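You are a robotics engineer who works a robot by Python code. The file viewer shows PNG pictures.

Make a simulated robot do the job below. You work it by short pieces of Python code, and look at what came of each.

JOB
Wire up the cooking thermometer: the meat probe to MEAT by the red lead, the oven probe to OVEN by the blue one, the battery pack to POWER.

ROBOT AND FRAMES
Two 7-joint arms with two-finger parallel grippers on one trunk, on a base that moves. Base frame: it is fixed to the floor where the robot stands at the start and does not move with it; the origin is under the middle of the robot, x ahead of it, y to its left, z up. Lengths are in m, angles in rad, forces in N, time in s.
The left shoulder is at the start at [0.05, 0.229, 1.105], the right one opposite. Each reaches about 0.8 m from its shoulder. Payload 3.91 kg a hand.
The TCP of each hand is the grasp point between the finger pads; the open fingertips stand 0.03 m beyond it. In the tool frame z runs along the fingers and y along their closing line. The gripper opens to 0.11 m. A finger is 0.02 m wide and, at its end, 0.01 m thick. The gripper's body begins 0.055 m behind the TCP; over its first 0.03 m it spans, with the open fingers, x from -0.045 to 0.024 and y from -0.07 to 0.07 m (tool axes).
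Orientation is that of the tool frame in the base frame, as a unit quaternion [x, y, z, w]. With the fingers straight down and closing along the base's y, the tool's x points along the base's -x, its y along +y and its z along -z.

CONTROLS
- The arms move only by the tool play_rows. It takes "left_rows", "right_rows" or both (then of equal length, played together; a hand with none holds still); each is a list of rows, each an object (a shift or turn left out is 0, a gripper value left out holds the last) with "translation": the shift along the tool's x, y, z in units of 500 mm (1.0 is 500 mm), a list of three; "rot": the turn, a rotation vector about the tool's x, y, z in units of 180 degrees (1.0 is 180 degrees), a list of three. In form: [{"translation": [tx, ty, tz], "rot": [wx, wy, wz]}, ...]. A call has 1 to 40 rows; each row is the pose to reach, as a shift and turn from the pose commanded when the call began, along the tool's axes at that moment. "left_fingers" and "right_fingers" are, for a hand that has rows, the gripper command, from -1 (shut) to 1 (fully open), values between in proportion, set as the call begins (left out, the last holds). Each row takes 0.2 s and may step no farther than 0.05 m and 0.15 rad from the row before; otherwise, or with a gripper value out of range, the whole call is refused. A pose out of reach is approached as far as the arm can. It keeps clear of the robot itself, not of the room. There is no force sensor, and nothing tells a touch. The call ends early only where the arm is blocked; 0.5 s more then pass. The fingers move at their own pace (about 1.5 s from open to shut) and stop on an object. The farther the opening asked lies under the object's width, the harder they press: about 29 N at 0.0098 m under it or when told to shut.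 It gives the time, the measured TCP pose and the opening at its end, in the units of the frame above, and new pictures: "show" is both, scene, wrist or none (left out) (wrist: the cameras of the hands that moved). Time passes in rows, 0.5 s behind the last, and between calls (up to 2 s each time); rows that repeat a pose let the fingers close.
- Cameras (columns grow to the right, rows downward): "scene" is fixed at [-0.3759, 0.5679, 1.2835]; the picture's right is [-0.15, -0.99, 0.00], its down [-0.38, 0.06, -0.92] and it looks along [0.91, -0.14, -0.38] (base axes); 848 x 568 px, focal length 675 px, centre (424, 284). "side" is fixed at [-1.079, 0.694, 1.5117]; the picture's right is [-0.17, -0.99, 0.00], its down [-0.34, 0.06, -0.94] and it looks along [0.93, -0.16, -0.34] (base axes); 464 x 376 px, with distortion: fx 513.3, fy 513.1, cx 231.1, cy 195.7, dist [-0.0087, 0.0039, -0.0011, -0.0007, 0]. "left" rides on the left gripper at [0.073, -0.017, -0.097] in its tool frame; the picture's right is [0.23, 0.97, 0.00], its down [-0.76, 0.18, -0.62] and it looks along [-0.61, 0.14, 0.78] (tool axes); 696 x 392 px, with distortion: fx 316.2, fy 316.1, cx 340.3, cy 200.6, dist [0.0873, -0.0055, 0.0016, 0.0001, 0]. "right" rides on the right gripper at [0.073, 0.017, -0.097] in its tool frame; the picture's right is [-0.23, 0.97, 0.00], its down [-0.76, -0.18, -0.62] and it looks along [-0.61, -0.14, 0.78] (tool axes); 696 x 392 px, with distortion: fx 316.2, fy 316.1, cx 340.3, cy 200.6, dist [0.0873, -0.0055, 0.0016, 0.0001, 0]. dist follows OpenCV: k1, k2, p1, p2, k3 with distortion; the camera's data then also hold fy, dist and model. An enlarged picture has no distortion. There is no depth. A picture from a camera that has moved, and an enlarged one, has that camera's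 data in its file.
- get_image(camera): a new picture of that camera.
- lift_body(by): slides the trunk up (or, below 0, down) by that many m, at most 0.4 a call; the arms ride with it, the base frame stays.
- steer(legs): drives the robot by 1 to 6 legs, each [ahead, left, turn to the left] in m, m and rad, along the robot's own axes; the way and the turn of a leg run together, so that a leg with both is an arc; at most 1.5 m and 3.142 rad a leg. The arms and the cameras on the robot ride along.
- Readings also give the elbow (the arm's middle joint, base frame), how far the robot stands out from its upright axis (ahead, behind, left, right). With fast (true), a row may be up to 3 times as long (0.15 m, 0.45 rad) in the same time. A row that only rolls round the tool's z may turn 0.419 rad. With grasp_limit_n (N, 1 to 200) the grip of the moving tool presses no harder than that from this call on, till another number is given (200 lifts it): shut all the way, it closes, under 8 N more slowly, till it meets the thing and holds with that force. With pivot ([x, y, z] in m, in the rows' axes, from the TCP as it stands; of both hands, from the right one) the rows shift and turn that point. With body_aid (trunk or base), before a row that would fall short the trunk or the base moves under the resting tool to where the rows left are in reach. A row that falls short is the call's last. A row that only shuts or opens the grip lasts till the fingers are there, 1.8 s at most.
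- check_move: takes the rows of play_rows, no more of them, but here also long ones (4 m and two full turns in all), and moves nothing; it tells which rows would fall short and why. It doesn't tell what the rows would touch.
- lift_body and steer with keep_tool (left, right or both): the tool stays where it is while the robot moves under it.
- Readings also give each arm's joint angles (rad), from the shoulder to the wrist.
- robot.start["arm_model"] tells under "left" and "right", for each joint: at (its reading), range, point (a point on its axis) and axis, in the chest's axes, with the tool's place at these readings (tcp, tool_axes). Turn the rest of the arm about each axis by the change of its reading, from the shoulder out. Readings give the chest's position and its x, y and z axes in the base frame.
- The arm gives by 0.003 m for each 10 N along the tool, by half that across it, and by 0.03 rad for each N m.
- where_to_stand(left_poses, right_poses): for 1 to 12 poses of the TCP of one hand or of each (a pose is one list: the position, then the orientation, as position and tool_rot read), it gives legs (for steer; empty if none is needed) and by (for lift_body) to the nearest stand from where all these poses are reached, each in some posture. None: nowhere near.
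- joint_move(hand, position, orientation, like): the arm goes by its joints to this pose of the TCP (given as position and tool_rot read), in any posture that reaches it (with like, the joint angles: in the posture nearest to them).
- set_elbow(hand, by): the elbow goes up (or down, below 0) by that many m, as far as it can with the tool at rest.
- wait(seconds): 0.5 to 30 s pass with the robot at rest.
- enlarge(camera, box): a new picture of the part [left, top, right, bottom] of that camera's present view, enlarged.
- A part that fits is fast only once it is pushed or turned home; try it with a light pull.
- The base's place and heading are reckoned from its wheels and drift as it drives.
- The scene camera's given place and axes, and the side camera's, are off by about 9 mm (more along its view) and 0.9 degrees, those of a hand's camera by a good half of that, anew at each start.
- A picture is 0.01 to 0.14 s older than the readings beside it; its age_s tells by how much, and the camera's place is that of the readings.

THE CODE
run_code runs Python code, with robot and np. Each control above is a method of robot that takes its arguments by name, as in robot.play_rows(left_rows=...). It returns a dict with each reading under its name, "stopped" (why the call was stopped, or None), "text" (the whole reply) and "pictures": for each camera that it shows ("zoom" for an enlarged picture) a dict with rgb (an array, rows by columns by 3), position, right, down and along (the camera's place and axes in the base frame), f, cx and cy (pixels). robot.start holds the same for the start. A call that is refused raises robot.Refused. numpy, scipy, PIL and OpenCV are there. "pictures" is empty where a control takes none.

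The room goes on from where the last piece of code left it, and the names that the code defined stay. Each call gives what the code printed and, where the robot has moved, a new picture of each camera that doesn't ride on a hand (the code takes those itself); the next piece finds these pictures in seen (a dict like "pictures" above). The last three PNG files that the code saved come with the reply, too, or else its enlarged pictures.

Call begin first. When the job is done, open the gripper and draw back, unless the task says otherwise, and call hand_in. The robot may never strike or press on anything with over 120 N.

Request:
begin()

```text
The code runs in /workdir/runs/start0.
time: 0.0
left_position: [0.2932, 0.4341, 1.1306]
left_tool_rot: [0.0, 1.0, 0.0, 0.0]
left_finger_gap: 0.1099
left_joint angles: [0.403, 2.058, -0.014, 1.911, 2.147, -1.789, 0.3]
left_elbow: [0.0104, 0.5037, 1.2452]
right_position: [0.4156, -0.0008, 1.1274]
right_tool_rot: [0.0, 1.0, 0.0, 0.0]
right_finger_gap: 0.1099
right_joint angles: [1.836, 0.173, -1.22, 1.457, -1.335, 1.983, -1.759]
right_elbow: [0.3453, -0.2638, 1.1918]
trunk travel left (down, up): [-0.325, 0.178]
robot x, y, heading: [0.0034, 0.0035, -0.004]
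stands out: [0.462, 0.295, 0.572, 0.33]
chest position: [-0.0003, -0.0007, 1.1058]
chest axes: [[1.0, 0.0, 0.0], [0.0, 1.0, 0.0], [0.0, 0.0, 1.0]]
at 0 s; pictures: scene, side
```

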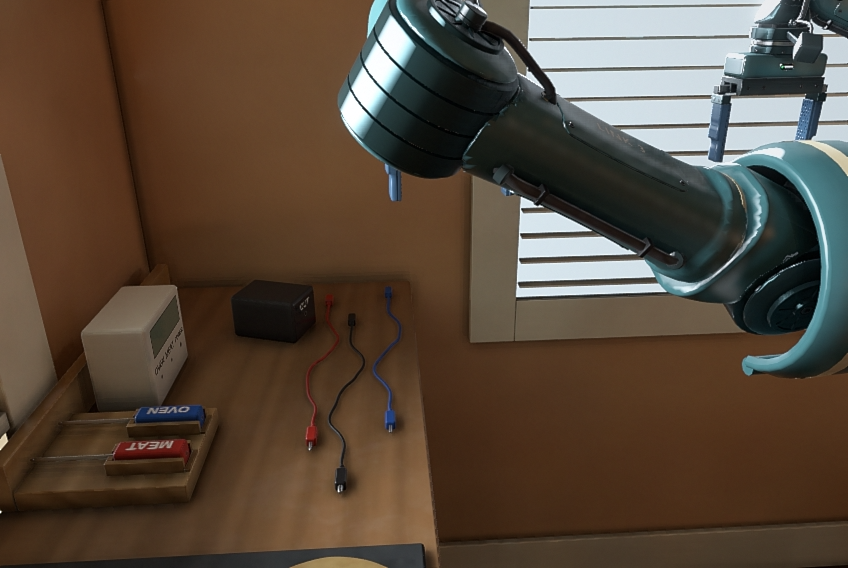

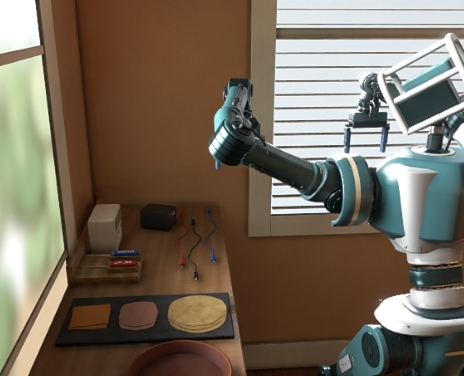

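```python
from PIL import Image
import cv2, json
print(robot.start.keys())
print(robot.start['arm_model'])
for k,v in robot.start['pictures'].items():
    print(k,{a:b for a,b in v.items() if a!='rgb'})
r=robot.enlarge(camera='scene',box=[0,250,430,540])
Image.fromarray(r['pictures']['zoom']['rgb']).save('z1.png')
print({a:b for a,b in r['pictures']['zoom'].items() if a!='rgb'})
r=robot.get_image(camera='left')
print({a:b for a,b in r['pictures']['left'].items() if a!='rgb'})
Image.fromarray(r['pictures']['left']['rgb']).save('l.png')
r=robot.get_image(camera='right')
Image.fromarray(r['pictures']['right']['rgb']).save('r.png')
```

```text
dict_keys(['stopped', 'text', 'time', 'left_position', 'left_tool_rot', 'left_finger_gap', 'left_joint angles', 'left_elbow', 'right_position', 'right_tool_rot', 'right_finger_gap', 'right_joint angles', 'right_elbow', 'trunk travel left (down, up)', 'robot x, y, heading', 'stands out', 'chest position', 'chest axes', 'pictures', 'arm_model'])
{'left': {'at': [0.40387, 2.05774, -0.01361, 1.91166, 2.1471, -1.78826, 0.30089], 'range': [[-1.15192, 2.96706], [-0.40143, 2.56563], [-2.56563, 2.56563], [0.03491, 2.51327], [-2.86234, 2.86234], [-2.00713, 2.00713], [-3.00197, 3.00197]], 'point': [[0.05, 0.1646, 0.0], [0.05, 0.229, 0.0], [0.0329, 0.3112, 0.04], [0.0115, 0.5031, 0.141], [0.1037, 0.492, 0.1724], [0.2939, 0.433, 0.2165], [0.294, 0.433, 0.1615]], 'axis': [[0.0, -1.0, 0.0], [0.9195, 0.0, 0.393], [0.1839, -0.8838, -0.4303], [0.3347, 0.4679, -0.8179], [-0.9325, 0.2894, -0.2161], [-0.2961, -0.9551, -0.0014], [-0.0008, -0.0012, 1.0]], 'slides': [False, False, False, False, False, False, False], 'tcp': [0.2941, 0.4332, 0.0265], 'tool_axes': [[-1.0, -0.0002, -0.0008], [-0.0002, 1.0, 0.0012], [0.0008, 0.0012, -1.0]]}, 'right': {'at': [1.83591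, 0.17296, -1.22016, 1.45805, -1.33448, 1.98287, -1.75894], 'range': [[-1.15192, 2.96706], [-0.40143, 2.56563], [-2.56563, 2.56563], [0.03491, 2.51327], [-2.86234, 2.86234], [-2.00713, 2.00713], [-3.00197, 3.00197]], 'point': [[0.05, -0.1646, 0.0], [0.05, -0.229, 0.0], [0.1384, -0.245, 0.024], [0.346, -0.2638, 0.0875], [0.3813, -0.1829, 0.1302], [0.4165, 0.0006, 0.2119], [0.4165, 0.0006, 0.1569]], 'axis': [[0.0, -1.0, 0.0], [0.262, 0.0, -0.9651], [0.9507, -0.1721, 0.2581], [-0.3031, -0.3383, 0.8909], [0.1725, 0.8999, 0.4005], [-0.9821, 0.1882, 0.0001], [-0.0001, 0.0, -1.0]], 'slides': [False, False, False, False, False, False, False], 'tcp': [0.4165, 0.0007, 0.0219], 'tool_axes': [[-1.0, 0.0012, 0.0001], [0.0012, 1.0, 0.0], [-0.0001, 0.0, -1.0]]}}
scene {'position': array([-0.3759,  0.5679,  1.2835]), 'right': array([-0.1523, -0.9883,  0.    ]), 'down': array([-0.3773,  0.0581, -0.9243]), 'along': array([ 0.9135, -0.1408, -0.3818]), 'f': 675.4, 'cx': 424.0, 'cy': 284.0, 'age_s': 0.088}
right {'position': array([0.344 , 0.019 , 1.2244]), 'right': array([0.2292, 0.9734, 0.0012]), 'down': array([ 0.7611, -0.1799,  0.6232]), 'along': array([ 0.6068, -0.1419, -0.782 ]), 'f': 316.2, 'cx': 340.3, 'cy': 200.6, 'fy': 316.1, 'dist': array([ 0.0873, -0.0055,  0.0016,  0.0001,  0.    ]), 'model': 'radial', 'age_s': 0.116}
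left {'position': array([0.2203, 0.4159, 1.2276]), 'right': array([-2.265e-01,  9.740e-01,  5.000e-04]), 'down': array([0.7612, 0.1767, 0.6239]), 'along': array([ 0.6077,  0.1416, -0.7814]), 'f': 316.2, 'cx': 340.3, 'cy': 200.6, 'fy': 316.1, 'dist': array([ 0.0873, -0.0055,  0.0016,  0.0001,  0.    ]), 'model': 'radial', 'age_s': 0.104}
side {'position': array([-1.079 ,  0.694 ,  1.5117]), 'right': array([-0.1697, -0.9855,  0.    ]), 'down': array([-0.3363,  0.0579, -0.94  ]), 'along': array([ 0.9263, -0.1595, -0.3413]), 'f': 513.3, 'cx': 231.1, 'cy': 195.7, 'fy': 513.1, 'dist': array([-0.0087,  0.0039, -0.0011, -0.0007,  0.    ]), 'model': 'radial', 'age_s': 0.103}
{'position': array([-0.3759,  0.5679,  1.2835]), 'right': array([-0.1523, -0.9883,  0.    ]), 'down': array([-0.3773,  0.0581, -0.9243]), 'along': array([ 0.9135, -0.1408, -0.3818]), 'f': 1322.9, 'cx': 830.5, 'cy': 66.6, 'age_s': 0.088}
{'position': array([0.2203, 0.4159, 1.2276]), 'right': array([-2.265e-01,  9.740e-01,  5.000e-04]), 'down': array([0.7612, 0.1767, 0.6239]), 'along': array([ 0.6077,  0.1416, -0.7814]), 'f': 316.2, 'cx': 340.3, 'cy': 200.6, 'fy': 316.1, 'dist': array([ 0.0873, -0.0055,  0.0016,  0.0001,  0.    ]), 'model': 'radial', 'age_s': 0.104}
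at 0 s; pictures: z1.png, l.png, r.png
```

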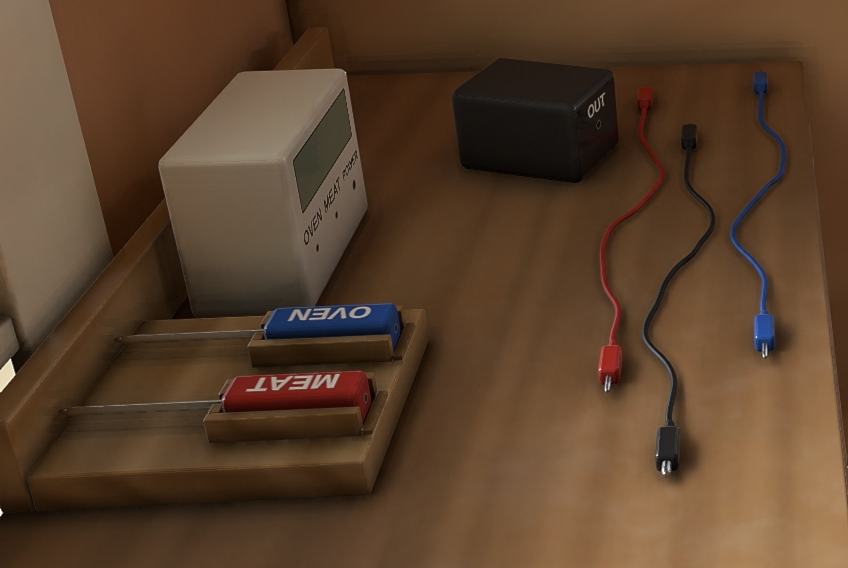

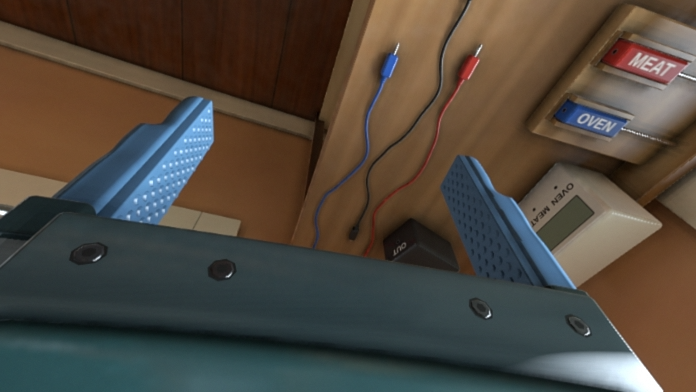

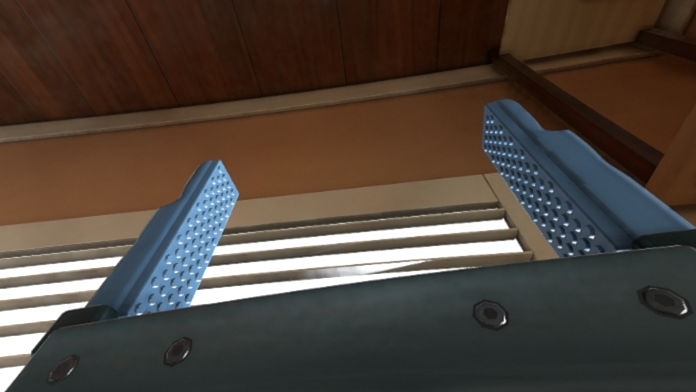

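```python
from scipy.spatial.transform import Rotation as Rot
np.set_printoptions(precision=4,suppress=True,linewidth=150)
def ray(c,u,v):
    fy=c.get('fy',c['f'])
    if 'dist' in c and c['dist'] is not None:
        K=np.array([[c['f'],0,c['cx']],[0,fy,c['cy']],[0,0,1.]])
        x,y=cv2.undistortPoints(np.array([[[u,v]]],float),K,np.array(c['dist'],float))[0,0]
    else:
        x,y=(u-c['cx'])/c['f'],(v-c['cy'])/fy
    d=np.array(c['along'])+x*np.array(c['right'])+y*np.array(c['down'])
    return np.array(c['position'],float),d/np.linalg.norm(d)
def tri(*obs):
    A=np.zeros((3,3));b=np.zeros(3);rs=[]
    for c,u,v in obs:
        o,d=ray(c,u,v);P=np.eye(3)-np.outer(d,d);A+=P;b+=P@o;rs.append((o,P))
    p=np.linalg.solve(A,b)
    return p,np.array([np.linalg.norm(P@(p-o)) for o,P in rs])
def onz(c,u,v,z):
    o,d=ray(c,u,v);return o+d*(z-o[2])/d[2]
def proj(c,p):
    q=np.atleast_2d(np.array(p,float))-np.array(c['position'])
    X=np.c_[q@c['right'],q@c['down'],q@c['along']]
    K=np.array([[c['f'],0,c['cx']],[0,c.get('fy',c['f']),c['cy']],[0,0,1.]])
    d=np.array(c['dist'],float) if 'dist' in c and c['dist'] is not None else np.zeros(5)
    uv,_=cv2.projectPoints(X,np.zeros(3),np.zeros(3),K,d)
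    return uv[:,0,:].squeeze()
Z=robot.enlarge(camera='scene',box=[0,250,430,540])['pictures']['zoom']
L0=robot.get_image(camera='left')['pictures']['left']
for n,a,b in [('bluetip',(766,355),(397,44)),('redtip',(607,389),(481,45)),('blueplug',(765,328),(389,66)),('redplug',(610,360),(469,68)),('blackfar',(689,136),(354,232)),('meat sock',(367,403),(606,53)),('oven sock',(395,333),(560,112)),('tOVEN',(318,247),(556,191)),('tMEAT',(336,214),(534,209))]:
    print(n,*tri((Z,*a),(L0,*b)))
S=robot.start['pictures']['scene']
```

```text
bluetip [0.2959 0.503  0.8158] [0.0009 0.0009]
redtip [0.2767 0.5985 0.8156] [0.0005 0.0005]
blueplug [0.3201 0.501  0.8191] [0.0008 0.0008]
redplug [0.3021 0.5966 0.8179] [0.0006 0.0006]
blackfar [0.6038 0.5319 0.8192] [0.0018 0.0018]
meat sock [0.256  0.7269 0.835 ] [0.0012 0.0012]
oven sock [0.3242 0.7227 0.8356] [0. 0.]
tOVEN [0.4291 0.7877 0.8417] [0.0023 0.0023]
tMEAT [0.4684 0.7815 0.8423] [0.0004 0.0004]
at 0 s; pictures: 005_zoom.png
```

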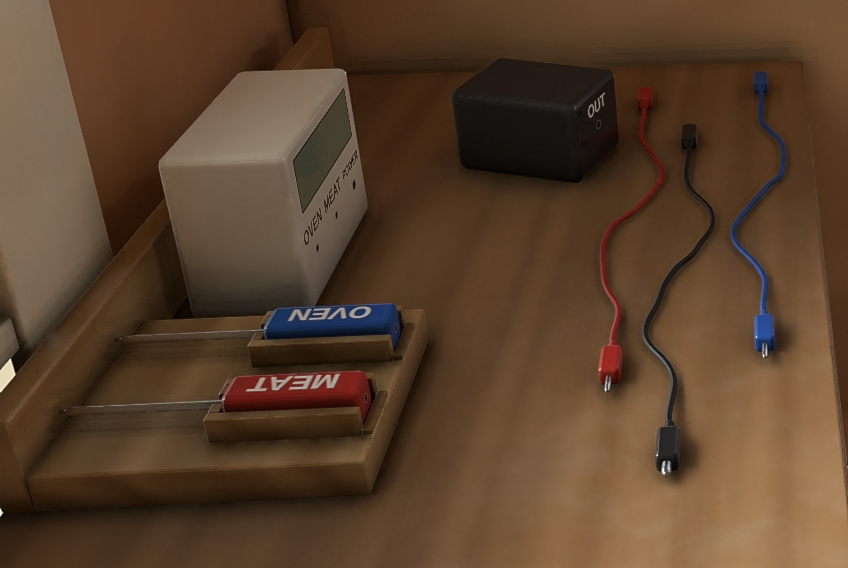

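```python
def ortho(c,z,x0,x1,y0,y1,res=0.001,grid=0.05):
    # image: right = +x, up = +y
    xs=np.arange(x0,x1,res);ys=np.arange(y1,y0,-res)
    X,Y=np.meshgrid(xs,ys);P=np.c_[X.ravel(),Y.ravel(),np.full(X.size,z)]
    q=P-c['position'];zz=q@c['along'];a=(q@c['right'])/zz;b=(q@c['down'])/zz
    if 'dist' in c and c['dist'] is not None:
        k1,k2,p1,p2,k3=c['dist'];r2=a*a+b*b;rr=1+k1*r2+k2*r2*r2
        a,b=a*rr+2*p1*a*b+p2*(r2+2*a*a),b*rr+p1*(r2+2*b*b)+2*p2*a*b
        zz=np.where(r2>4,-1,zz)
    u=a*c['f']+c['cx'];v=b*c.get('fy',c['f'])+c['cy']
    u[zz<=0]=-10
    im=cv2.remap(c['rgb'],u.reshape(X.shape).astype('f4'),v.reshape(X.shape).astype('f4'),cv2.INTER_CUBIC)
    im=np.ascontiguousarray(im)
    if grid:
        ov=im.copy()
        for x in np.arange(np.ceil(x0/grid)*grid,x1,grid):
            i=int(round((x-x0)/res));cv2.line(ov,(i,0),(i,im.shape[0]),(255,255,255),1);cv2.putText(im,'%.2f'%x,(i+2,12),0,0.35,(255,255,0));cv2.putText(ov,'%.2f'%x,(i+2,12),0,0.35,(255,255,0))
        for y in np.arange(np.ceil(y0/grid)*grid,y1,grid):
            i=int(round((y1-y)/res));cv2.line(ov,(0,i),(im.shape[1],i),(255,255,255),1);cv2.putText(im,'%.2f'%y,(2,i-2),0,0.35,(255,255,0));cv2.putText(ov,'%.2f'%y,(2,i-2),0,0.35,(255,255,0))
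        im=cv2.addWeighted(im,0.75,ov,0.25,0)
    return im
def save(a,n): Image.fromarray(a).save(n)
def gam(a,g=0.65): return (255*(a/255.)**g).astype('u1')
save(gam(ortho(S,0.812,-0.1,0.9,0.3,1.0)),'o.png')
save(gam(ortho(L0,0.812,-0.1,0.9,0.3,1.0)),'o2.png')
r=robot.enlarge(camera='side',box=[0,0,464,376]); save(gam(r['pictures']['zoom']['rgb']),'s.png')
```

```text
at 0 s; pictures: o.png, o2.png, s.png
```

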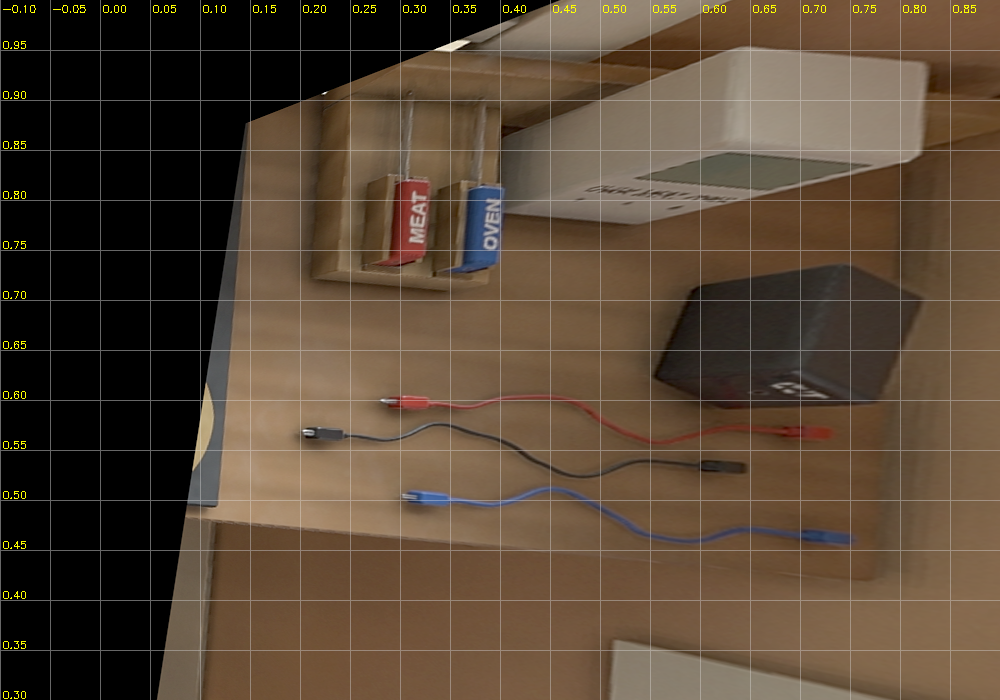

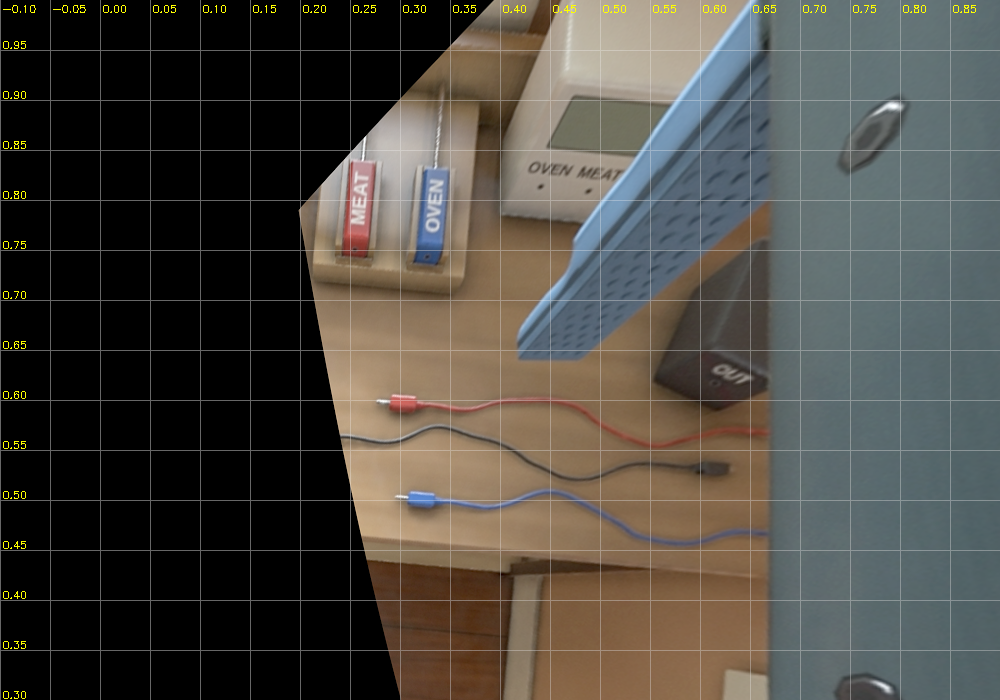

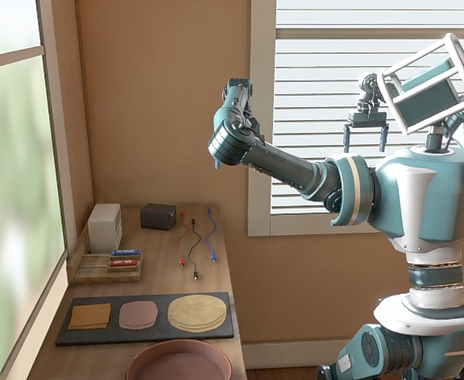

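```python
last=dict(robot.start)
cmd={}
def meas(h,r=None):
    r=r or last
    return np.array(r[h+'_position'],float),Rot.from_quat(r[h+'_tool_rot'])
def sync(h=None):
    for k in ([h] if h else ['left','right']): cmd[k]=meas(k)
sync()
def upd(r):
    global last
    last=dict(last);last.update(r)
    if r.get('stopped'): print('STOPPED:',r['stopped'])
    return r
def mkrows(h,way,step=0.03,astep=0.12,hold=0):
    p0,R0=cmd[h];rows=[];pa,Ra=p0,R0
    for pb,Rb in way:
        pb=np.array(pb,float);rv=(Ra.inv()*Rb).as_rotvec()
        n=max(1,int(np.ceil(max(np.linalg.norm(pb-pa)/step,np.linalg.norm(rv)/astep)-1e-9)))
        for i in range(1,n+1):
            p=pa+(pb-pa)*i/n;R=Ra*Rot.from_rotvec(rv*i/n)
            rows.append((p,R))
        pa,Ra=pb,Rb
    rows+= [rows[-1]]*hold
    return rows
def rel(h,poses):
    p0,R0=cmd[h]
    return [{'translation':(R0.inv().apply(p-p0)/0.5).tolist(),'rot':((R0.inv()*R).as_rotvec()/np.pi).tolist()} for p,R in poses]
def path(h,way,step=0.03,astep=0.12,hold=0,f=None,quiet=False,**kw):
    poses=mkrows(h,way,step,astep,hold)
    while poses:
        ch,poses=poses[:40],poses[40:]
        a={h+'_rows':rel(h,ch)}
        if f is not None: a[h+'_fingers']=f
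        r=upd(robot.play_rows(**a,**kw))
        cmd[h]=ch[-1]
        p,R=meas(h);e=p-cmd[h][0];er=(R*cmd[h][1].inv()).as_rotvec()
        if r['stopped'] or np.linalg.norm(e)>0.008:
            print(r['text']);print('off',e,er);sync(h);raise RuntimeError('move fell short')
    if not quiet: print(h,'at',p,'err',e*1000,'rot',er,'gap',r[h+'_finger_gap'],'elbow',r[h+'_elbow'])
    return r
def move(h,p=None,R=None,**kw):
    return path(h,[(cmd[h][0] if p is None else p,cmd[h][1] if R is None else R)],**kw)
def check(h,way):
    r=robot.check_move(**{h+'_rows':rel(h,mkrows(h,way,0.05,0.15))});print(r['text']);return r
def ori(yaw,lean=0,roll=0):
    # yaw (deg): heading of tool -x (the way the camera looks); lean: fingers tipped forward
    return Rot.from_euler('z',yaw,degrees=True)*Rot.from_euler('y',-lean,degrees=True)*Rot.from_euler('x',roll,degrees=True)*Rot.from_quat([0,1,0,0])
def pic(h):
    r=upd(robot.get_image(camera=h));c=dict(r['pictures'][h])
    if h in cmd: c['tool']=meas(h);c['cmd']=cmd[h];c['q']=np.array(last[h+'_joint angles']);c['hand']=h
    return c
print(ori(0,20).as_matrix())
r=move('right',R=ori(170) if False else ori(0,-35))
print(r['text'])
a=pic('right')
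move('left',R=ori(90));b=pic('left')
move('left',R=ori(150));c=pic('left')
save(gam(a['rgb']),'a.png');save(gam(b['rgb']),'b.png');save(gam(c['rgb']),'c.png')
print(last)
```

```text
[[-0.9397  0.      0.342 ]
 [ 0.      1.      0.    ]
 [-0.342   0.     -0.9397]]
right at [ 0.4151 -0.0008  1.1276] err [-0.5  0.   0.2] rot [-0.0025  0.0048 -0.0013] gap 0.1099 elbow [0.3279, -0.2238, 1.2487]
time: 1.7
left_position: [0.2932, 0.4342, 1.1305]
left_tool_rot: [0.0, 1.0, 0.0, 0.001]
left_finger_gap: 0.1099
left_joint angles: [0.407, 2.056, -0.017, 1.915, 2.143, -1.785, 0.302]
left_elbow: [0.0091, 0.5046, 1.2483]
right_position: [0.4151, -0.0008, 1.1276]
right_tool_rot: [0.001, 0.953, -0.001, -0.303]
right_finger_gap: 0.1099
right_joint angles: [2.053, 0.04, -1.82, 0.983, -0.527, 2.016, -2.094]
right_elbow: [0.3279, -0.2238, 1.2487]
right joints allow a turn about the tool's z of: [5.411, -0.873]
trunk travel left (down, up): [-0.325, 0.178]
robot x, y, heading: [0.0034, 0.0035, -0.004]
stands out: [0.583, 0.295, 0.573, 0.295]
chest position: [0.0009, -0.0004, 1.1051]
chest axes: [[1.0, 0.0, 0.0], [0.0, 1.0, 0.0], [0.0, 0.0, 1.0]]
left at [0.293  0.4346 1.1308] err [-0.2  0.5  0.2] rot [ 0.0042 -0.0014  0.0057] gap 0.1099 elbow [-0.006, 0.462, 1.3031]
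left at [0.2934 0.4339 1.1306] err [ 0.2 -0.2  0. ] rot [0.001  0.0039 0.0016] gap 0.1099 elbow [-0.0041, 0.4501, 1.3156]
{'stopped': None, 'text': 'taken', 'time': 7.1, 'left_position': [0.2934, 0.4339, 1.1306], 'left_tool_rot': [0.966, -0.258, -0.002, 0.0], 'left_finger_gap': 0.1099, 'left_joint angles': [0.346, 2.363, -0.195, 1.909, 2.346, -1.543, 2.721], 'left_elbow': [-0.0041, 0.4501, 1.3156], 'right_position': [0.4153, -0.0007, 1.1272], 'right_tool_rot': [0.0, 0.954, -0.001, -0.301], 'right_finger_gap': 0.1099, 'right_joint angles': [2.053, 0.038, -1.817, 0.977, -0.529, 2.019, -2.093], 'right_elbow': [0.328, -0.2209, 1.2448], 'trunk travel left (down, up)': [-0.325, 0.178], 'robot x, y, heading': [0.0034, 0.0035, -0.004], 'stands out': [0.583, 0.295, 0.514, 0.295], 'chest position': [0.0002, -0.0002, 1.1049], 'chest axes': [[1.0, 0.0, 0.0], [0.0, 1.0, 0.0002], [0.0, -0.0002, 1.0]], 'pictures': {'left': {'position': array([0.3671, 0.4108, 1.2275]), 'right': array([-0.2874, -0.9579, -0.0004]), 'down': array([-0.7477,  0.224 ,  0.625 ]), 'along': array([-0.5986,  0.1799, -0.7806]), 'f': 316.2, 'cx': 340.3, 'cy': 200.6, 'fy': 316.1, 'dist': array([ 0.0873, -0.0055,  0.0016,  0.0001,  0.    ]), 'model': 'radial', 'age_s': 0.107, 'rgb': array([[[ 76,  55,  32],
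        [ 78,  56,  34],
        [ 79,  56,  35],
        ...,
        [140, 221, 244],
        [145, 225, 248],
        [148, 228, 251]],

       [[ 76,  55,  32],
        [ 78,  56,  34],
        [ 77,  55,  33],
        ...,
        [140, 222, 245],
        [144, 226, 249],
        [147, 228, 252]],

       [[ 77,  55,  33],
        [ 76,  55,  33],
        [ 78,  55,  34],
        ...,
        [140, 222, 245],
        [145, 227, 250],
        [148, 230, 253]],

       ...,

       [[ 51,  58,  53],
        [ 52,  59,  53],
        [ 51,  58,  52],
        ...,
        [182, 243, 255],
        [182, 237, 254],
        [176, 226, 247]],

       [[ 51,  58,  53],
        [ 51,  58,  53],
        [ 50,  58,  53],
        ...,
        [174, 242, 255],
        [168, 231, 251],
        [158, 217, 240]],

       [[ 51,  58,  54],
        [ 50,  57,  52],
        [ 48,  56,  51],
        ...,
        [161, 233, 253],
        [152, 222, 244],
        [141, 206, 230]]], shape=(392, 696, 3), dtype=uint8)}}, 'arm_model': {'left': {'at': [0.40387, 2.05774, -0.01361, 1.91166, 2.1471, -1.78826, 0.30089], 'range': [[-1.15192, 2.96706], [-0.40143, 2.56563], [-2.56563, 2.56563], [0.03491, 2.51327], [-2.86234, 2.86234], [-2.00713, 2.00713], [-3.00197, 3.00197]], 'point': [[0.05, 0.1646, 0.0], [0.05, 0.229, 0.0], [0.0329, 0.3112, 0.04], [0.0115, 0.5031, 0.141], [0.1037, 0.492, 0.1724], [0.2939, 0.433, 0.2165], [0.294, 0.433, 0.1615]], 'axis': [[0.0, -1.0, 0.0], [0.9195, 0.0, 0.393], [0.1839, -0.8838, -0.4303], [0.3347, 0.4679, -0.8179], [-0.9325, 0.2894, -0.2161], [-0.2961, -0.9551, -0.0014], [-0.0008, -0.0012, 1.0]], 'slides': [False, False, False, False, False, False, False], 'tcp': [0.2941, 0.4332, 0.0265], 'tool_axes': [[-1.0, -0.0002, -0.0008], [-0.0002, 1.0, 0.0012], [0.0008, 0.0012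, -1.0]]}, 'right': {'at': [1.83591, 0.17296, -1.22016, 1.45805, -1.33448, 1.98287, -1.75894], 'range': [[-1.15192, 2.96706], [-0.40143, 2.56563], [-2.56563, 2.56563], [0.03491, 2.51327], [-2.86234, 2.86234], [-2.00713, 2.00713], [-3.00197, 3.00197]], 'point': [[0.05, -0.1646, 0.0], [0.05, -0.229, 0.0], [0.1384, -0.245, 0.024], [0.346, -0.2638, 0.0875], [0.3813, -0.1829, 0.1302], [0.4165, 0.0006, 0.2119], [0.4165, 0.0006, 0.1569]], 'axis': [[0.0, -1.0, 0.0], [0.262, 0.0, -0.9651], [0.9507, -0.1721, 0.2581], [-0.3031, -0.3383, 0.8909], [0.1725, 0.8999, 0.4005], [-0.9821, 0.1882, 0.0001], [-0.0001, 0.0, -1.0]], 'slides': [False, False, False, False, False, False, False], 'tcp': [0.4165, 0.0007, 0.0219], 'tool_axes': [[-1.0, 0.0012, 0.0001], [0.0012, 1.0, 0.0], [-0.0001, 0.0, -1.0]]}}, "right joints allow a turn about the tool's z of": [5.411, -0.873], 'taken': '', "left joints allow a turn about the tool's z of": [5.934, -0.349]}
at 7 s; pictures: scene, side, a.png, b.png, c.png
```

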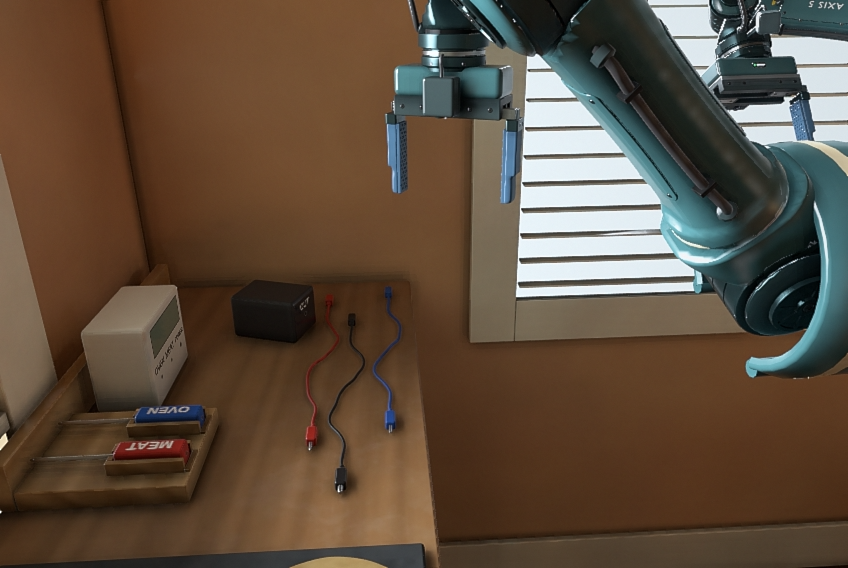

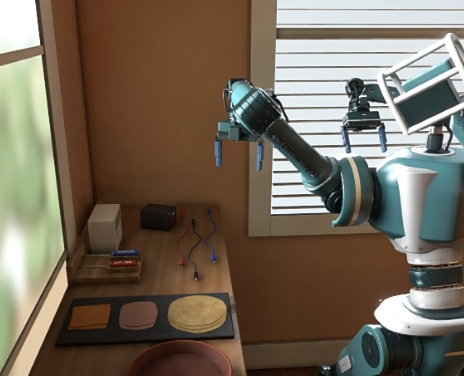

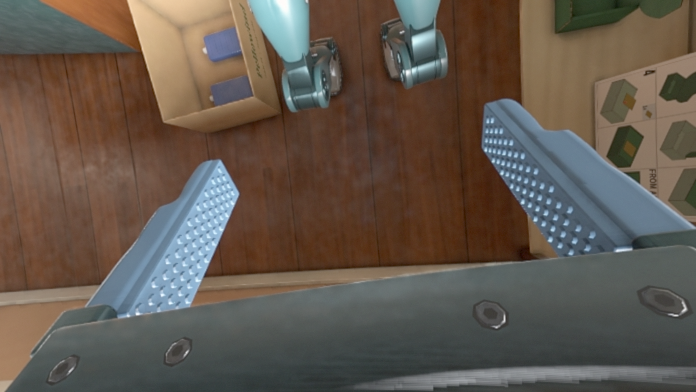

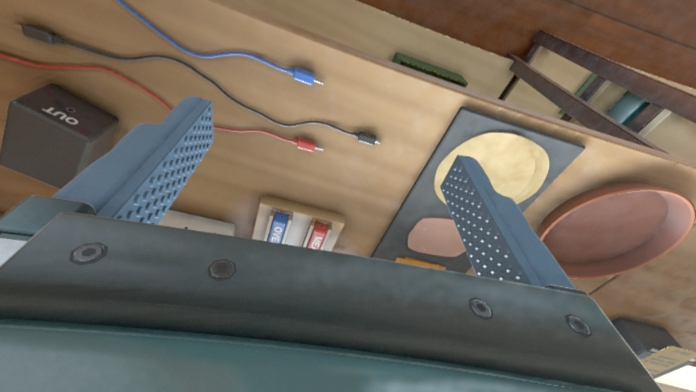

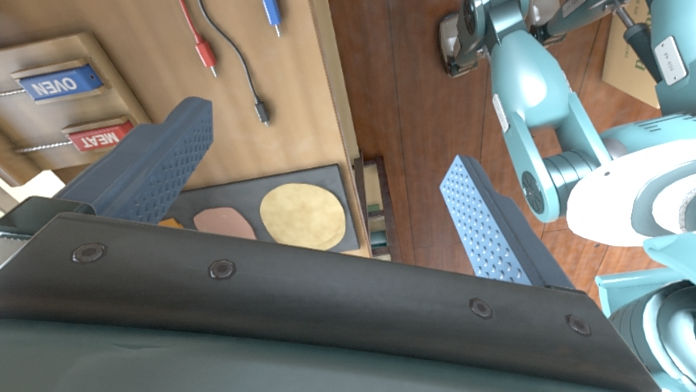

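```python
save(gam(ortho(a,0.0,-0.6,1.0,-1.0,0.8,res=0.002,grid=0.1)),'a.png')
save(gam(ortho(c,0.0,-0.8,0.8,-1.0,0.8,res=0.002,grid=0.1)),'b.png')
move('right',R=ori(-90,-20))
d=pic('right');save(gam(d['rgb']),'c.png')
```

```text
right at [ 0.4158 -0.0012  1.1276] err [ 0.2 -0.4  0.2] rot [ 0.0019 -0.0034 -0.0049] gap 0.1099 elbow [0.233, -0.3023, 1.346]
at 10 s; pictures: scene, side, a.png, b.png, c.png
```

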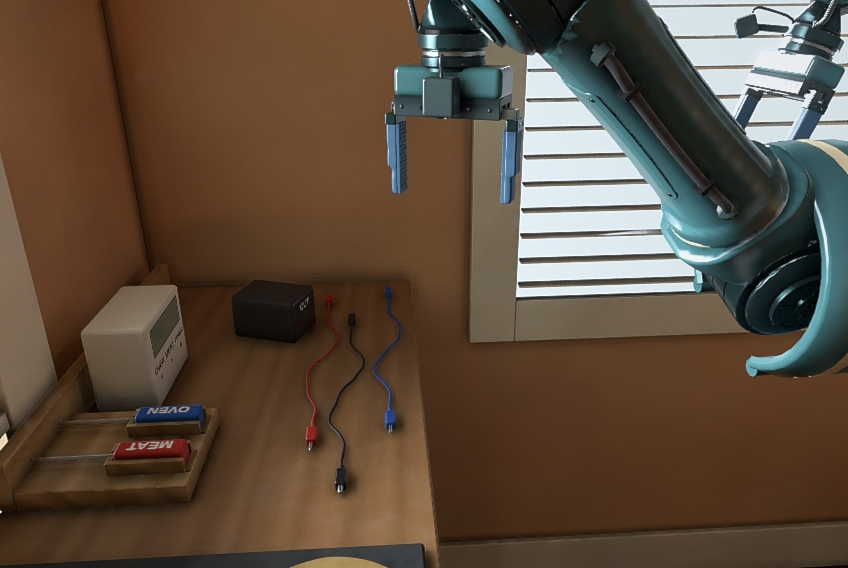

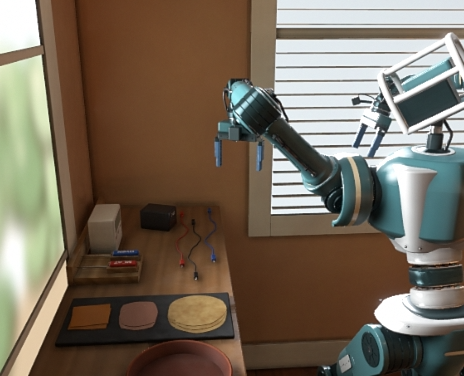

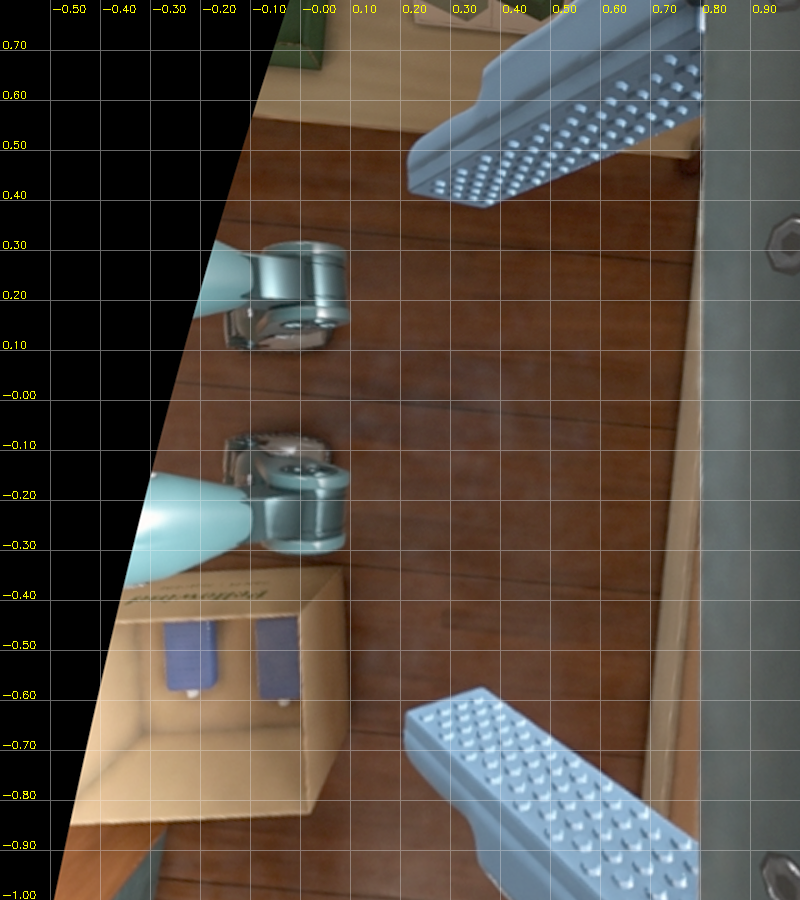

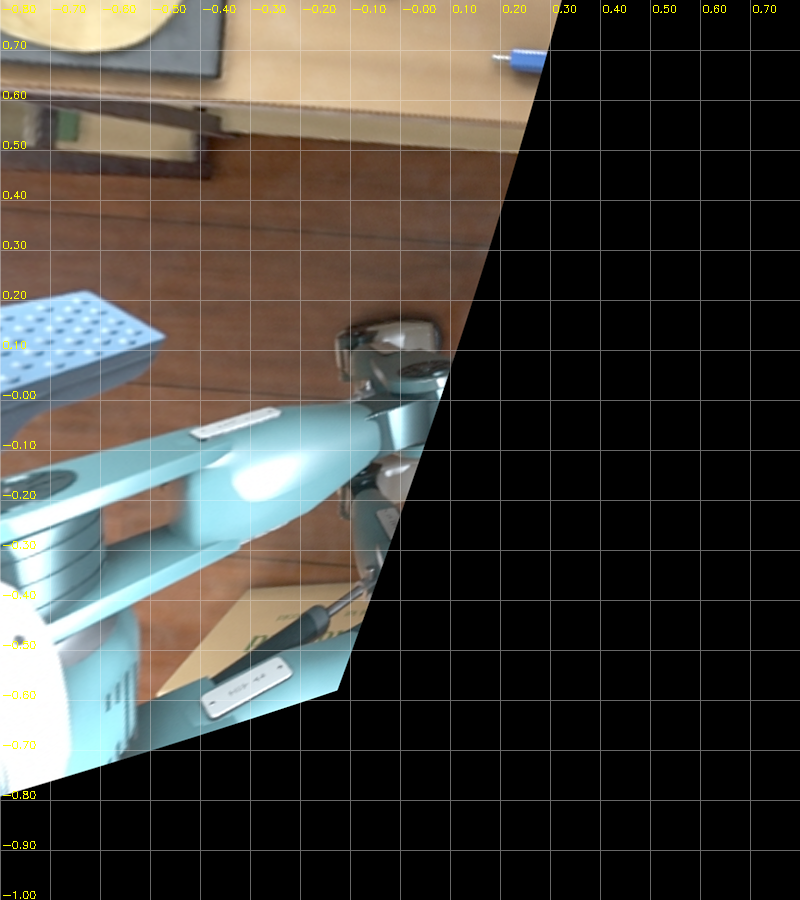

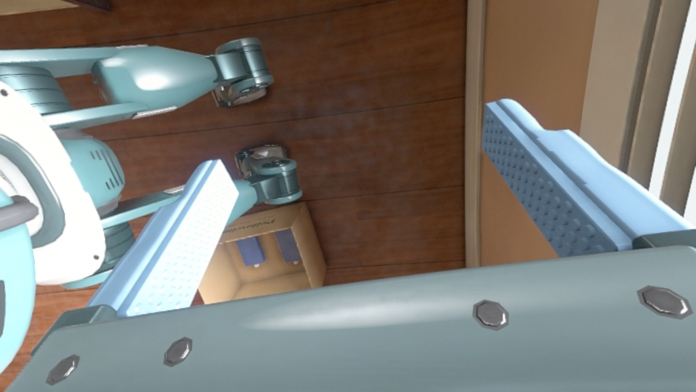

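```python
from scipy.optimize import least_squares
AM=robot.start['arm_model']
def fk(h,q,full=False):
    m=AM[h];R=np.eye(3);t=np.zeros(3);pts=[];axs=[]
    for i in range(7):
        a=np.array(m['axis'][i]);a=a/np.linalg.norm(a);p=np.array(m['point'][i])
        pts.append(R@p+t);axs.append(R@a)
        Ri=Rot.from_rotvec(a*(q[i]-m['at'][i])).as_matrix()
        t=t+R@(p-Ri@p);R=R@Ri
    P=R@np.array(m['tcp'])+t;Rt=R@np.array(m['tool_axes']).T
    return (P,Rt,np.array(pts),np.array(axs)) if full else (P,Rt)
def ik(h,p,R,q0,it=60):
    lo,hi=np.array(AM[h]['range']).T;lo=lo+0.06;hi=hi-0.06;q=np.clip(np.array(q0,float),lo,hi)
    for k in range(it):
        P,Rt,pts,ax=fk(h,q,True)
        e=np.r_[p-P,0.25*Rot.from_matrix(R@Rt.T).as_rotvec()]
        if np.linalg.norm(e)<3e-4: return q,True
        J=np.r_[np.cross(ax,P-pts).T,0.25*ax.T]
        dq=J.T@np.linalg.solve(J@J.T+1e-3*np.eye(6),e)
        sat=((q<=lo)&(dq<0))|((q>=hi)&(dq>0))
        if sat.any():
            J[:,sat]=0;dq=J.T@np.linalg.solve(J@J.T+1e-3*np.eye(6),e)
        dq*=min(1,0.5/np.abs(dq).max());q=np.clip(q+dq,lo,hi)
    return q,False
def iks(h,p,R,stand,n=8,seed=0):
    x,y,hd,z=stand;Rb=Rot.from_euler('z',hd,degrees=True);o=np.array([x,y,z])
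    pc=Rb.inv().apply(np.array(p)-o);Rc=(Rb.inv()*R).as_matrix()
    rng=np.random.default_rng(seed);lo,hi=np.array(AM[h]['range']).T;out=[]
    sh=np.array(AM[h]['point'][1])
    if np.linalg.norm(pc-0.19*Rc[:,2]-sh)>0.63: return out
    for k in range(n):
        q0=AM[h]['at'] if k==0 else lo+(hi-lo)*(0.15+0.7*rng.random(7))
        q,ok=ik(h,pc,Rc,q0)
        if ok: out.append((q,Rb.apply(fk(h,q,True)[2][3])+o,np.minimum(q-lo,hi-q).min()))
    return out
T={'redN':((0.312,0.597,0.845),175),'blueN':((0.33,0.501,0.845),175),'blackN':((0.235,0.565,0.845),175),
 'redF':((0.695,0.567,0.845),-5),'blueF':((0.715,0.462,0.845),-5),'blackF':((0.605,0.532,0.845),-5),
 'pM':((0.254,0.70,0.86),85),'pO':((0.322,0.697,0.86),85),'tO':((0.427,0.762,0.87),85),'tP':((0.505,0.755,0.87),85),'bat':((0.578,0.585,0.865),60)}
for stand in [(0.28,0.19,85,1.105),(0.33,0.19,85,1.105),(0.28,0.17,65,1.105)]:
    print(stand)
    for k,(p,yw) in T.items():
        s=''
        for h in ['left','right']:
            o=iks(h,p,ori(yw,20),stand,n=6)
            if o:
                bb=max(o,key=lambda t:t[2]);s+=' %s n=%d m=%.2f el=%s q=%s |'%(h,len(o),bb[2],np.round(bb[1],2),np.round(bb[0],1))
            else: s+=' %s none |'%h
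        print(k,s)
```

```text
(0.28, 0.19, 85, 1.105)
redN  left none | right n=1 m=0.25 el=[0.59 0.5  1.21] q=[ 2.   0.2 -2.3  1.8  2.  -0.5 -0.3] |
blueN  left none | right n=2 m=0.29 el=[0.63 0.49 1.21] q=[ 2.   0.4 -2.3  2.2  1.5 -0.6  0.2] |
blackN  left none | right n=1 m=0.59 el=[0.58 0.52 1.13] q=[ 1.7  0.2 -1.9  1.8  1.6 -0.9  0. ] |
redF  left none | right n=3 m=0.37 el=[0.8  0.33 1.08] q=[ 1.4  1.2 -1.6  1.9 -2.   1.6 -0.8] |
blueF  left none | right n=2 m=0.25 el=[0.82 0.23 1.09] q=[ 1.3  1.5 -1.6  2.3 -2.   1.6 -0.8] |
blackF  left none | right n=2 m=0.29 el=[0.78 0.37 1.08] q=[ 1.4  1.  -1.7  2.1 -1.9  1.7 -0.5] |
pM  left n=2 m=0.08 el=[0.05 0.54 1.25] q=[ 2.1  0.1 -2.5  1.7  1.7 -0.7  1.5] | right n=4 m=0.43 el=[0.53 0.53 1.07] q=[ 1.4  0.  -1.6  1.4 -2.   1.4 -1.7] |
pO  left n=2 m=0.06 el=[0.18 0.42 0.87] q=[ 0.6 -0.3 -0.4  1.6 -0.2 -1.9  0.4] | right n=3 m=0.58 el=[0.59 0.52 1.06] q=[ 1.4  0.2 -1.6  1.6 -2.1  1.4 -1.8] |
tO  left n=3 m=0.06 el=[0.2  0.53 1.16] q=[ 1.8 -0.3 -2.4  0.8  2.1 -0.9  1.1] | right n=3 m=0.64 el=[0.65 0.5  1.06] q=[ 1.4  0.4 -1.5  1.4 -2.   1.4 -2.1] |
tP  left none | right n=3 m=0.67 el=[0.7  0.46 1.05] q=[ 1.4  0.6 -1.4  1.5 -2.   1.3 -2.2] |
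bat  left none | right n=1 m=0.33 el=[0.79 0.36 1.07] q=[ 1.3  1.1 -1.5  2.2 -2.1  1.5 -1.6] |
(0.33, 0.19, 85, 1.105)
redN  left none | right n=1 m=0.42 el=[0.62 0.52 1.18] q=[ 1.8  0.2 -2.1  1.7  1.8 -0.7 -0.2] |
blueN  left none | right n=2 m=0.39 el=[0.67 0.51 1.14] q=[ 1.7  0.3 -2.   2.1  1.4 -0.8  0.3] |
blackN  left none | right n=1 m=0.48 el=[0.59 0.53 1.08] q=[ 1.5  0.1 -1.8  1.7  1.5 -1.   0.1] |
redF  left none | right n=2 m=0.32 el=[0.84 0.36 1.08] q=[ 1.4  1.1 -1.6  2.  -1.9  1.7 -0.6] |
blueF  left none | right n=1 m=0.17 el=[0.87 0.27 1.09] q=[ 1.4  1.4 -1.7  2.3 -2.   1.7 -0.6] |
blackF  left n=2 m=0.11 el=[0.24 0.53 1.04] q=[ 1.3 -0.3 -1.6  1.2  1.4 -1.2 -0. ] | right n=1 m=0.26 el=[0.81 0.41 1.08] q=[ 1.4  0.9 -1.7  2.1 -1.9  1.7 -0.3] |
pM  left n=2 m=0.07 el=[0.05 0.53 1.24] q=[ 2.1  0.3 -2.5  1.8  1.5 -0.7  1.5] | right n=4 m=0.27 el=[0.53 0.53 1.07] q=[ 1.5 -0.1 -1.6  1.2 -2.   1.4 -1.7] |
pO  left n=2 m=0.08 el=[0.12 0.53 1.25] q=[ 2.1  0.1 -2.5  1.7  1.7 -0.7  1.5] | right n=4 m=0.49 el=[0.6  0.53 1.06] q=[ 1.4  0.1 -1.6  1.4 -2.   1.4 -1.7] |
tO  left n=3 m=0.07 el=[0.22 0.53 1.2 ] q=[ 1.9 -0.2 -2.5  1.1  2.1 -0.8  1.1] | right n=4 m=0.63 el=[0.66 0.51 1.06] q=[ 1.4  0.3 -1.5  1.4 -2.   1.4 -2. ] |
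tP  left n=3 m=0.06 el=[0.25 0.53 1.12] q=[ 1.6 -0.3 -2.   0.7  1.7 -1.1  1.1] | right n=3 m=0.64 el=[0.72 0.48 1.06] q=[ 1.4  0.5 -1.5  1.5 -2.   1.4 -2.1] |
bat  left n=1 m=0.06 el=[0.25 0.51 0.99] q=[ 1.1 -0.3 -1.3  1.2  0.7 -1.6  1. ] | right n=1 m=0.32 el=[0.81 0.4  1.07] q=[ 1.4  0.9 -1.6  2.2 -2.1  1.6 -1.4] |
(0.28, 0.17, 65, 1.105)
redN  left none | right n=1 m=0.06 el=[0.49 0.34 0.89] q=[ 0.7 -0.3 -0.7  1.4  0.6 -1.9 -0.9] |
blueN  left none | right n=1 m=0.39 el=[0.61 0.39 1.2 ] q=[ 1.9 -0.  -2.2  1.8  2.  -0.6 -0.4] |
blackN  left none | right n=2 m=0.16 el=[0.55 0.43 1.12] q=[ 1.7 -0.2 -1.9  1.4  1.9 -0.9 -0.4] |
redF  left none | right n=2 m=0.38 el=[0.76 0.3  1.07] q=[ 1.4  0.6 -1.6  1.5 -2.   1.6 -1. ] |
blueF  left none | right n=1 m=0.36 el=[0.8  0.21 1.07] q=[ 1.4  0.9 -1.7  1.9 -2.   1.6 -0.9] |
blackF  left n=2 m=0.39 el=[0.25 0.58 1.07] q=[ 1.5 -0.  -1.7  1.3  1.4 -1.1  0.1] | right n=1 m=0.32 el=[0.74 0.32 1.07] q=[ 1.5  0.5 -1.7  1.7 -1.9  1.7 -0.7] |
pM  left n=1 m=0.06 el=[0.03 0.59 1.24] q=[-1.   2.5  0.5  2.   1.4 -0.8  1.7] | right none |
pO  left n=1 m=0.08 el=[0.09 0.6  1.23] q=[ 2.1  0.5 -2.5  1.9  1.5 -0.8  1.7] | right n=3 m=0.11 el=[0.53 0.43 1.06] q=[ 1.4 -0.3 -1.6  1.  -2.   1.3 -2.1] |
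tO  left n=2 m=0.07 el=[0.28 0.47 0.91] q=[ 0.8 -0.3 -0.   1.3 -0.4 -1.8  0.4] | right n=3 m=0.15 el=[0.55 0.42 1.06] q=[ 1.4 -0.2 -1.5  0.7 -1.9  1.2 -2.5] |
tP  left n=2 m=0.10 el=[0.26 0.57 1.18] q=[ 1.9 -0.1 -2.5  1.   2.  -0.9  1.3] | right n=3 m=0.36 el=[0.61 0.41 1.06] q=[ 1.4 -0.  -1.5  0.8 -1.9  1.2 -2.6] |
bat  left n=3 m=0.06 el=[0.31 0.5  1.23] q=[ 2.1 -0.3 -2.5  1.3  2.1 -0.7  1.3] | right n=2 m=0.55 el=[0.75 0.31 1.06] q=[ 1.4  0.5 -1.6  1.8 -2.1  1.5 -1.8] |
at 10 s; pictures: none, as the robot has not moved
```

```python
import time
def fkb(h,Q):
    m=AM[h];n=len(Q);R=np.tile(np.eye(3),(n,1,1));t=np.zeros((n,3));pts=[];axs=[]
    for i in range(7):
        a=np.array(m['axis'][i]);a=a/np.linalg.norm(a);p=np.array(m['point'][i])
        pts.append(R@p+t);axs.append(R@a)
        Ri=Rot.from_rotvec(np.outer(Q[:,i]-m['at'][i],a)).as_matrix()
        t=t+np.einsum('nij,nj->ni',R,p-Ri@p);R=R@Ri
    return R@np.array(m['tcp'])+t,R@np.array(m['tool_axes']).T,np.stack(pts,1),np.stack(axs,1)
def ikb(h,Pt,Rt_,Q,it=50):
    lo,hi=np.array(AM[h]['range']).T;Q=Q.copy()
    for k in range(it):
        P,R,pts,ax=fkb(h,Q)
        e=np.c_[Pt-P,0.25*Rot.from_matrix(Rt_@R.transpose(0,2,1)).as_rotvec()]
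        J=np.concatenate([np.cross(ax,P[:,None]-pts),0.25*ax],2).transpose(0,2,1)
        Ji=J.transpose(0,2,1)@np.linalg.inv(J@J.transpose(0,2,1)+3e-4*np.eye(6))
        dq=np.einsum('nij,nj->ni',Ji,e)
        if k<it-10:
            g=0.15*(np.exp(-(Q-lo)/0.25)-np.exp(-(hi-Q)/0.25)).clip(-3,3)*3
            dq+=g-np.einsum('nij,nj->ni',Ji@J,g)
        dq*=np.minimum(1,0.4/np.abs(dq).max(1,keepdims=True).clip(1e-9));Q=np.clip(Q+dq,lo,hi)
    P,R,pts,ax=fkb(h,Q)
    err=np.linalg.norm(np.c_[Pt-P,0.25*Rot.from_matrix(Rt_@R.transpose(0,2,1)).as_rotvec()],axis=1)
    return Q,np.where(err<1e-3,np.minimum(Q-lo,hi-Q).min(1),-1),pts[:,3]
def evalstand(h,stand,TT,lean=20):
    x,y,hd,z=stand;Rb=Rot.from_euler('z',hd,degrees=True);o=np.array([x,y,z])
    seeds=np.array([[0.4,2.0,0,1.9,2.1,-1.7,0.3],[1.4,0.8,-1.4,1.5,1.5,-1.4,0.3],[1.4,0.8,-1.4,1.5,1.5,-1.4,2.2],[1.4,0.8,-1.4,1.5,1.5,-1.4,-1.5]])
    if h=='right': seeds=np.array([[1.4,0.8,-1.4,1.5,-1.7,1.5,-1.5],[1.4,0.8,-1.4,1.5,-1.7,1.5,0.5],[1.4,0.8,-1.4,1.5,-1.7,1.5,2.2],[1.8,0.17,-1.2,1.45,-1.3,1.9,-1.7]])
    Pt=np.repeat([Rb.inv().apply(np.array(p)-o) for p,_ in TT.values()],4,0)
    Rt_=np.repeat([(Rb.inv()*ori(yw,lean)).as_matrix() for _,yw in TT.values()],4,0)
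    Q,m,el=ikb(h,Pt,Rt_,np.tile(seeds,(len(TT),1)))
    m=m.reshape(-1,4);i=m.argmax(1);k=np.arange(len(TT))*4+i
    return m.max(1),Q[k],Rb.apply(el[k])+o
res=[];t0=time.time()
for hd in [-5,10,25,40]:
  for x in [0.15,0.22,0.29]:
    for y in [0.05,0.12]:
      for z in [1.1,1.2]:
        m,Q,el=evalstand('left',(x,y,hd,z),T);res.append((m.min(),(x,y,hd,z),m))
res.sort(key=lambda t:-t[0]);print(time.time()-t0,list(T))
for r_ in res[:10]: print(r_[1],np.round(r_[2],2))
m,Q,el=evalstand('left',res[0][1],T)
for k,a_,b_ in zip(T,Q,el): print(k,np.round(a_,2),np.round(b_,2))
```

```text
2.356001853942871 ['redN', 'blueN', 'blackN', 'redF', 'blueF', 'blackF', 'pM', 'pO', 'tO', 'tP', 'bat']
(0.15, 0.12, -5, 1.2) [0.11 0.23 0.23 1.15 1.05 0.73 0.4  0.44 0.72 0.92 0.69]
(0.22, 0.12, -5, 1.2) [0.2  0.1  0.19 0.88 0.76 0.51 0.4  0.39 0.57 0.73 0.47]
(0.22, 0.12, 10, 1.2) [0.1  0.19 0.19 1.09 1.   0.67 0.36 0.39 0.76 0.87 0.64]
(0.15, 0.12, 10, 1.2) [0.1  0.37 0.22 1.01 1.01 0.93 0.4  0.49 0.89 0.81 0.75]
(0.15, 0.12, 25, 1.1) [0.07 0.4  0.15 0.72 0.61 0.86 0.38 0.51 0.6  0.62 0.64]
(0.15, 0.12, 25, 1.2) [0.07 0.38 0.17 0.42 0.5  1.   0.51 0.63 0.78 0.77 0.75]
(0.15, 0.12, 10, 1.1) [0.07 0.21 0.11 0.88 0.86 0.8  0.27 0.36 0.63 0.59 0.59]
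(0.29, 0.05, 40, 1.2) [0.07 0.08 0.14 0.72 0.67 1.02 0.74 0.8  0.87 0.85 0.8 ]
(0.29, 0.12, 10, 1.2) [0.16 0.07 0.16 0.82 0.71 0.46 0.37 0.35 0.64 0.75 0.42]
(0.22, 0.12, 25, 1.2) [0.06 0.35 0.12 0.95 0.81 0.91 0.41 0.49 0.82 0.77 0.72]
redN [ 0.43  1.89 -1.4   2.08  1.48 -0.94 -2.89] [0.22 0.65 1.27]
blueN [ 0.55  1.72 -1.39  2.28  1.31 -1.14 -2.51] [0.24 0.65 1.22]
blackN [ 0.07  1.99 -1.38  2.28  1.22 -0.63 -2.62] [0.24 0.63 1.31]
redF [ 1.01  1.21 -1.38  1.35  1.39 -0.85  0.17] [0.35 0.62 1.13]
blueF [ 1.1   1.05 -1.47  1.46  1.19 -0.93  0.51] [0.39 0.59 1.13]
blackF [ 0.36  1.39 -0.8   1.78  1.14 -0.87  0.45] [0.28 0.64 1.14]
pM [ 0.66  2.16 -1.91  2.11  0.61 -0.49  2.27] [0.14 0.62 1.32]
pO [ 0.7   2.06 -1.74  2.08  0.86 -0.66  2.11] [0.16 0.63 1.3 ]
tO [ 0.86  1.85 -1.58  1.69  1.24 -0.84  1.68] [0.2  0.65 1.24]
tP [ 0.96  1.65 -1.51  1.52  1.24 -1.01  1.64] [0.24 0.65 1.2 ]
bat [ 0.4   1.4  -0.78  1.82  0.94 -1.25  1.64] [0.29 0.64 1.14]
at 10 s; pictures: none, as the robot has not moved
```

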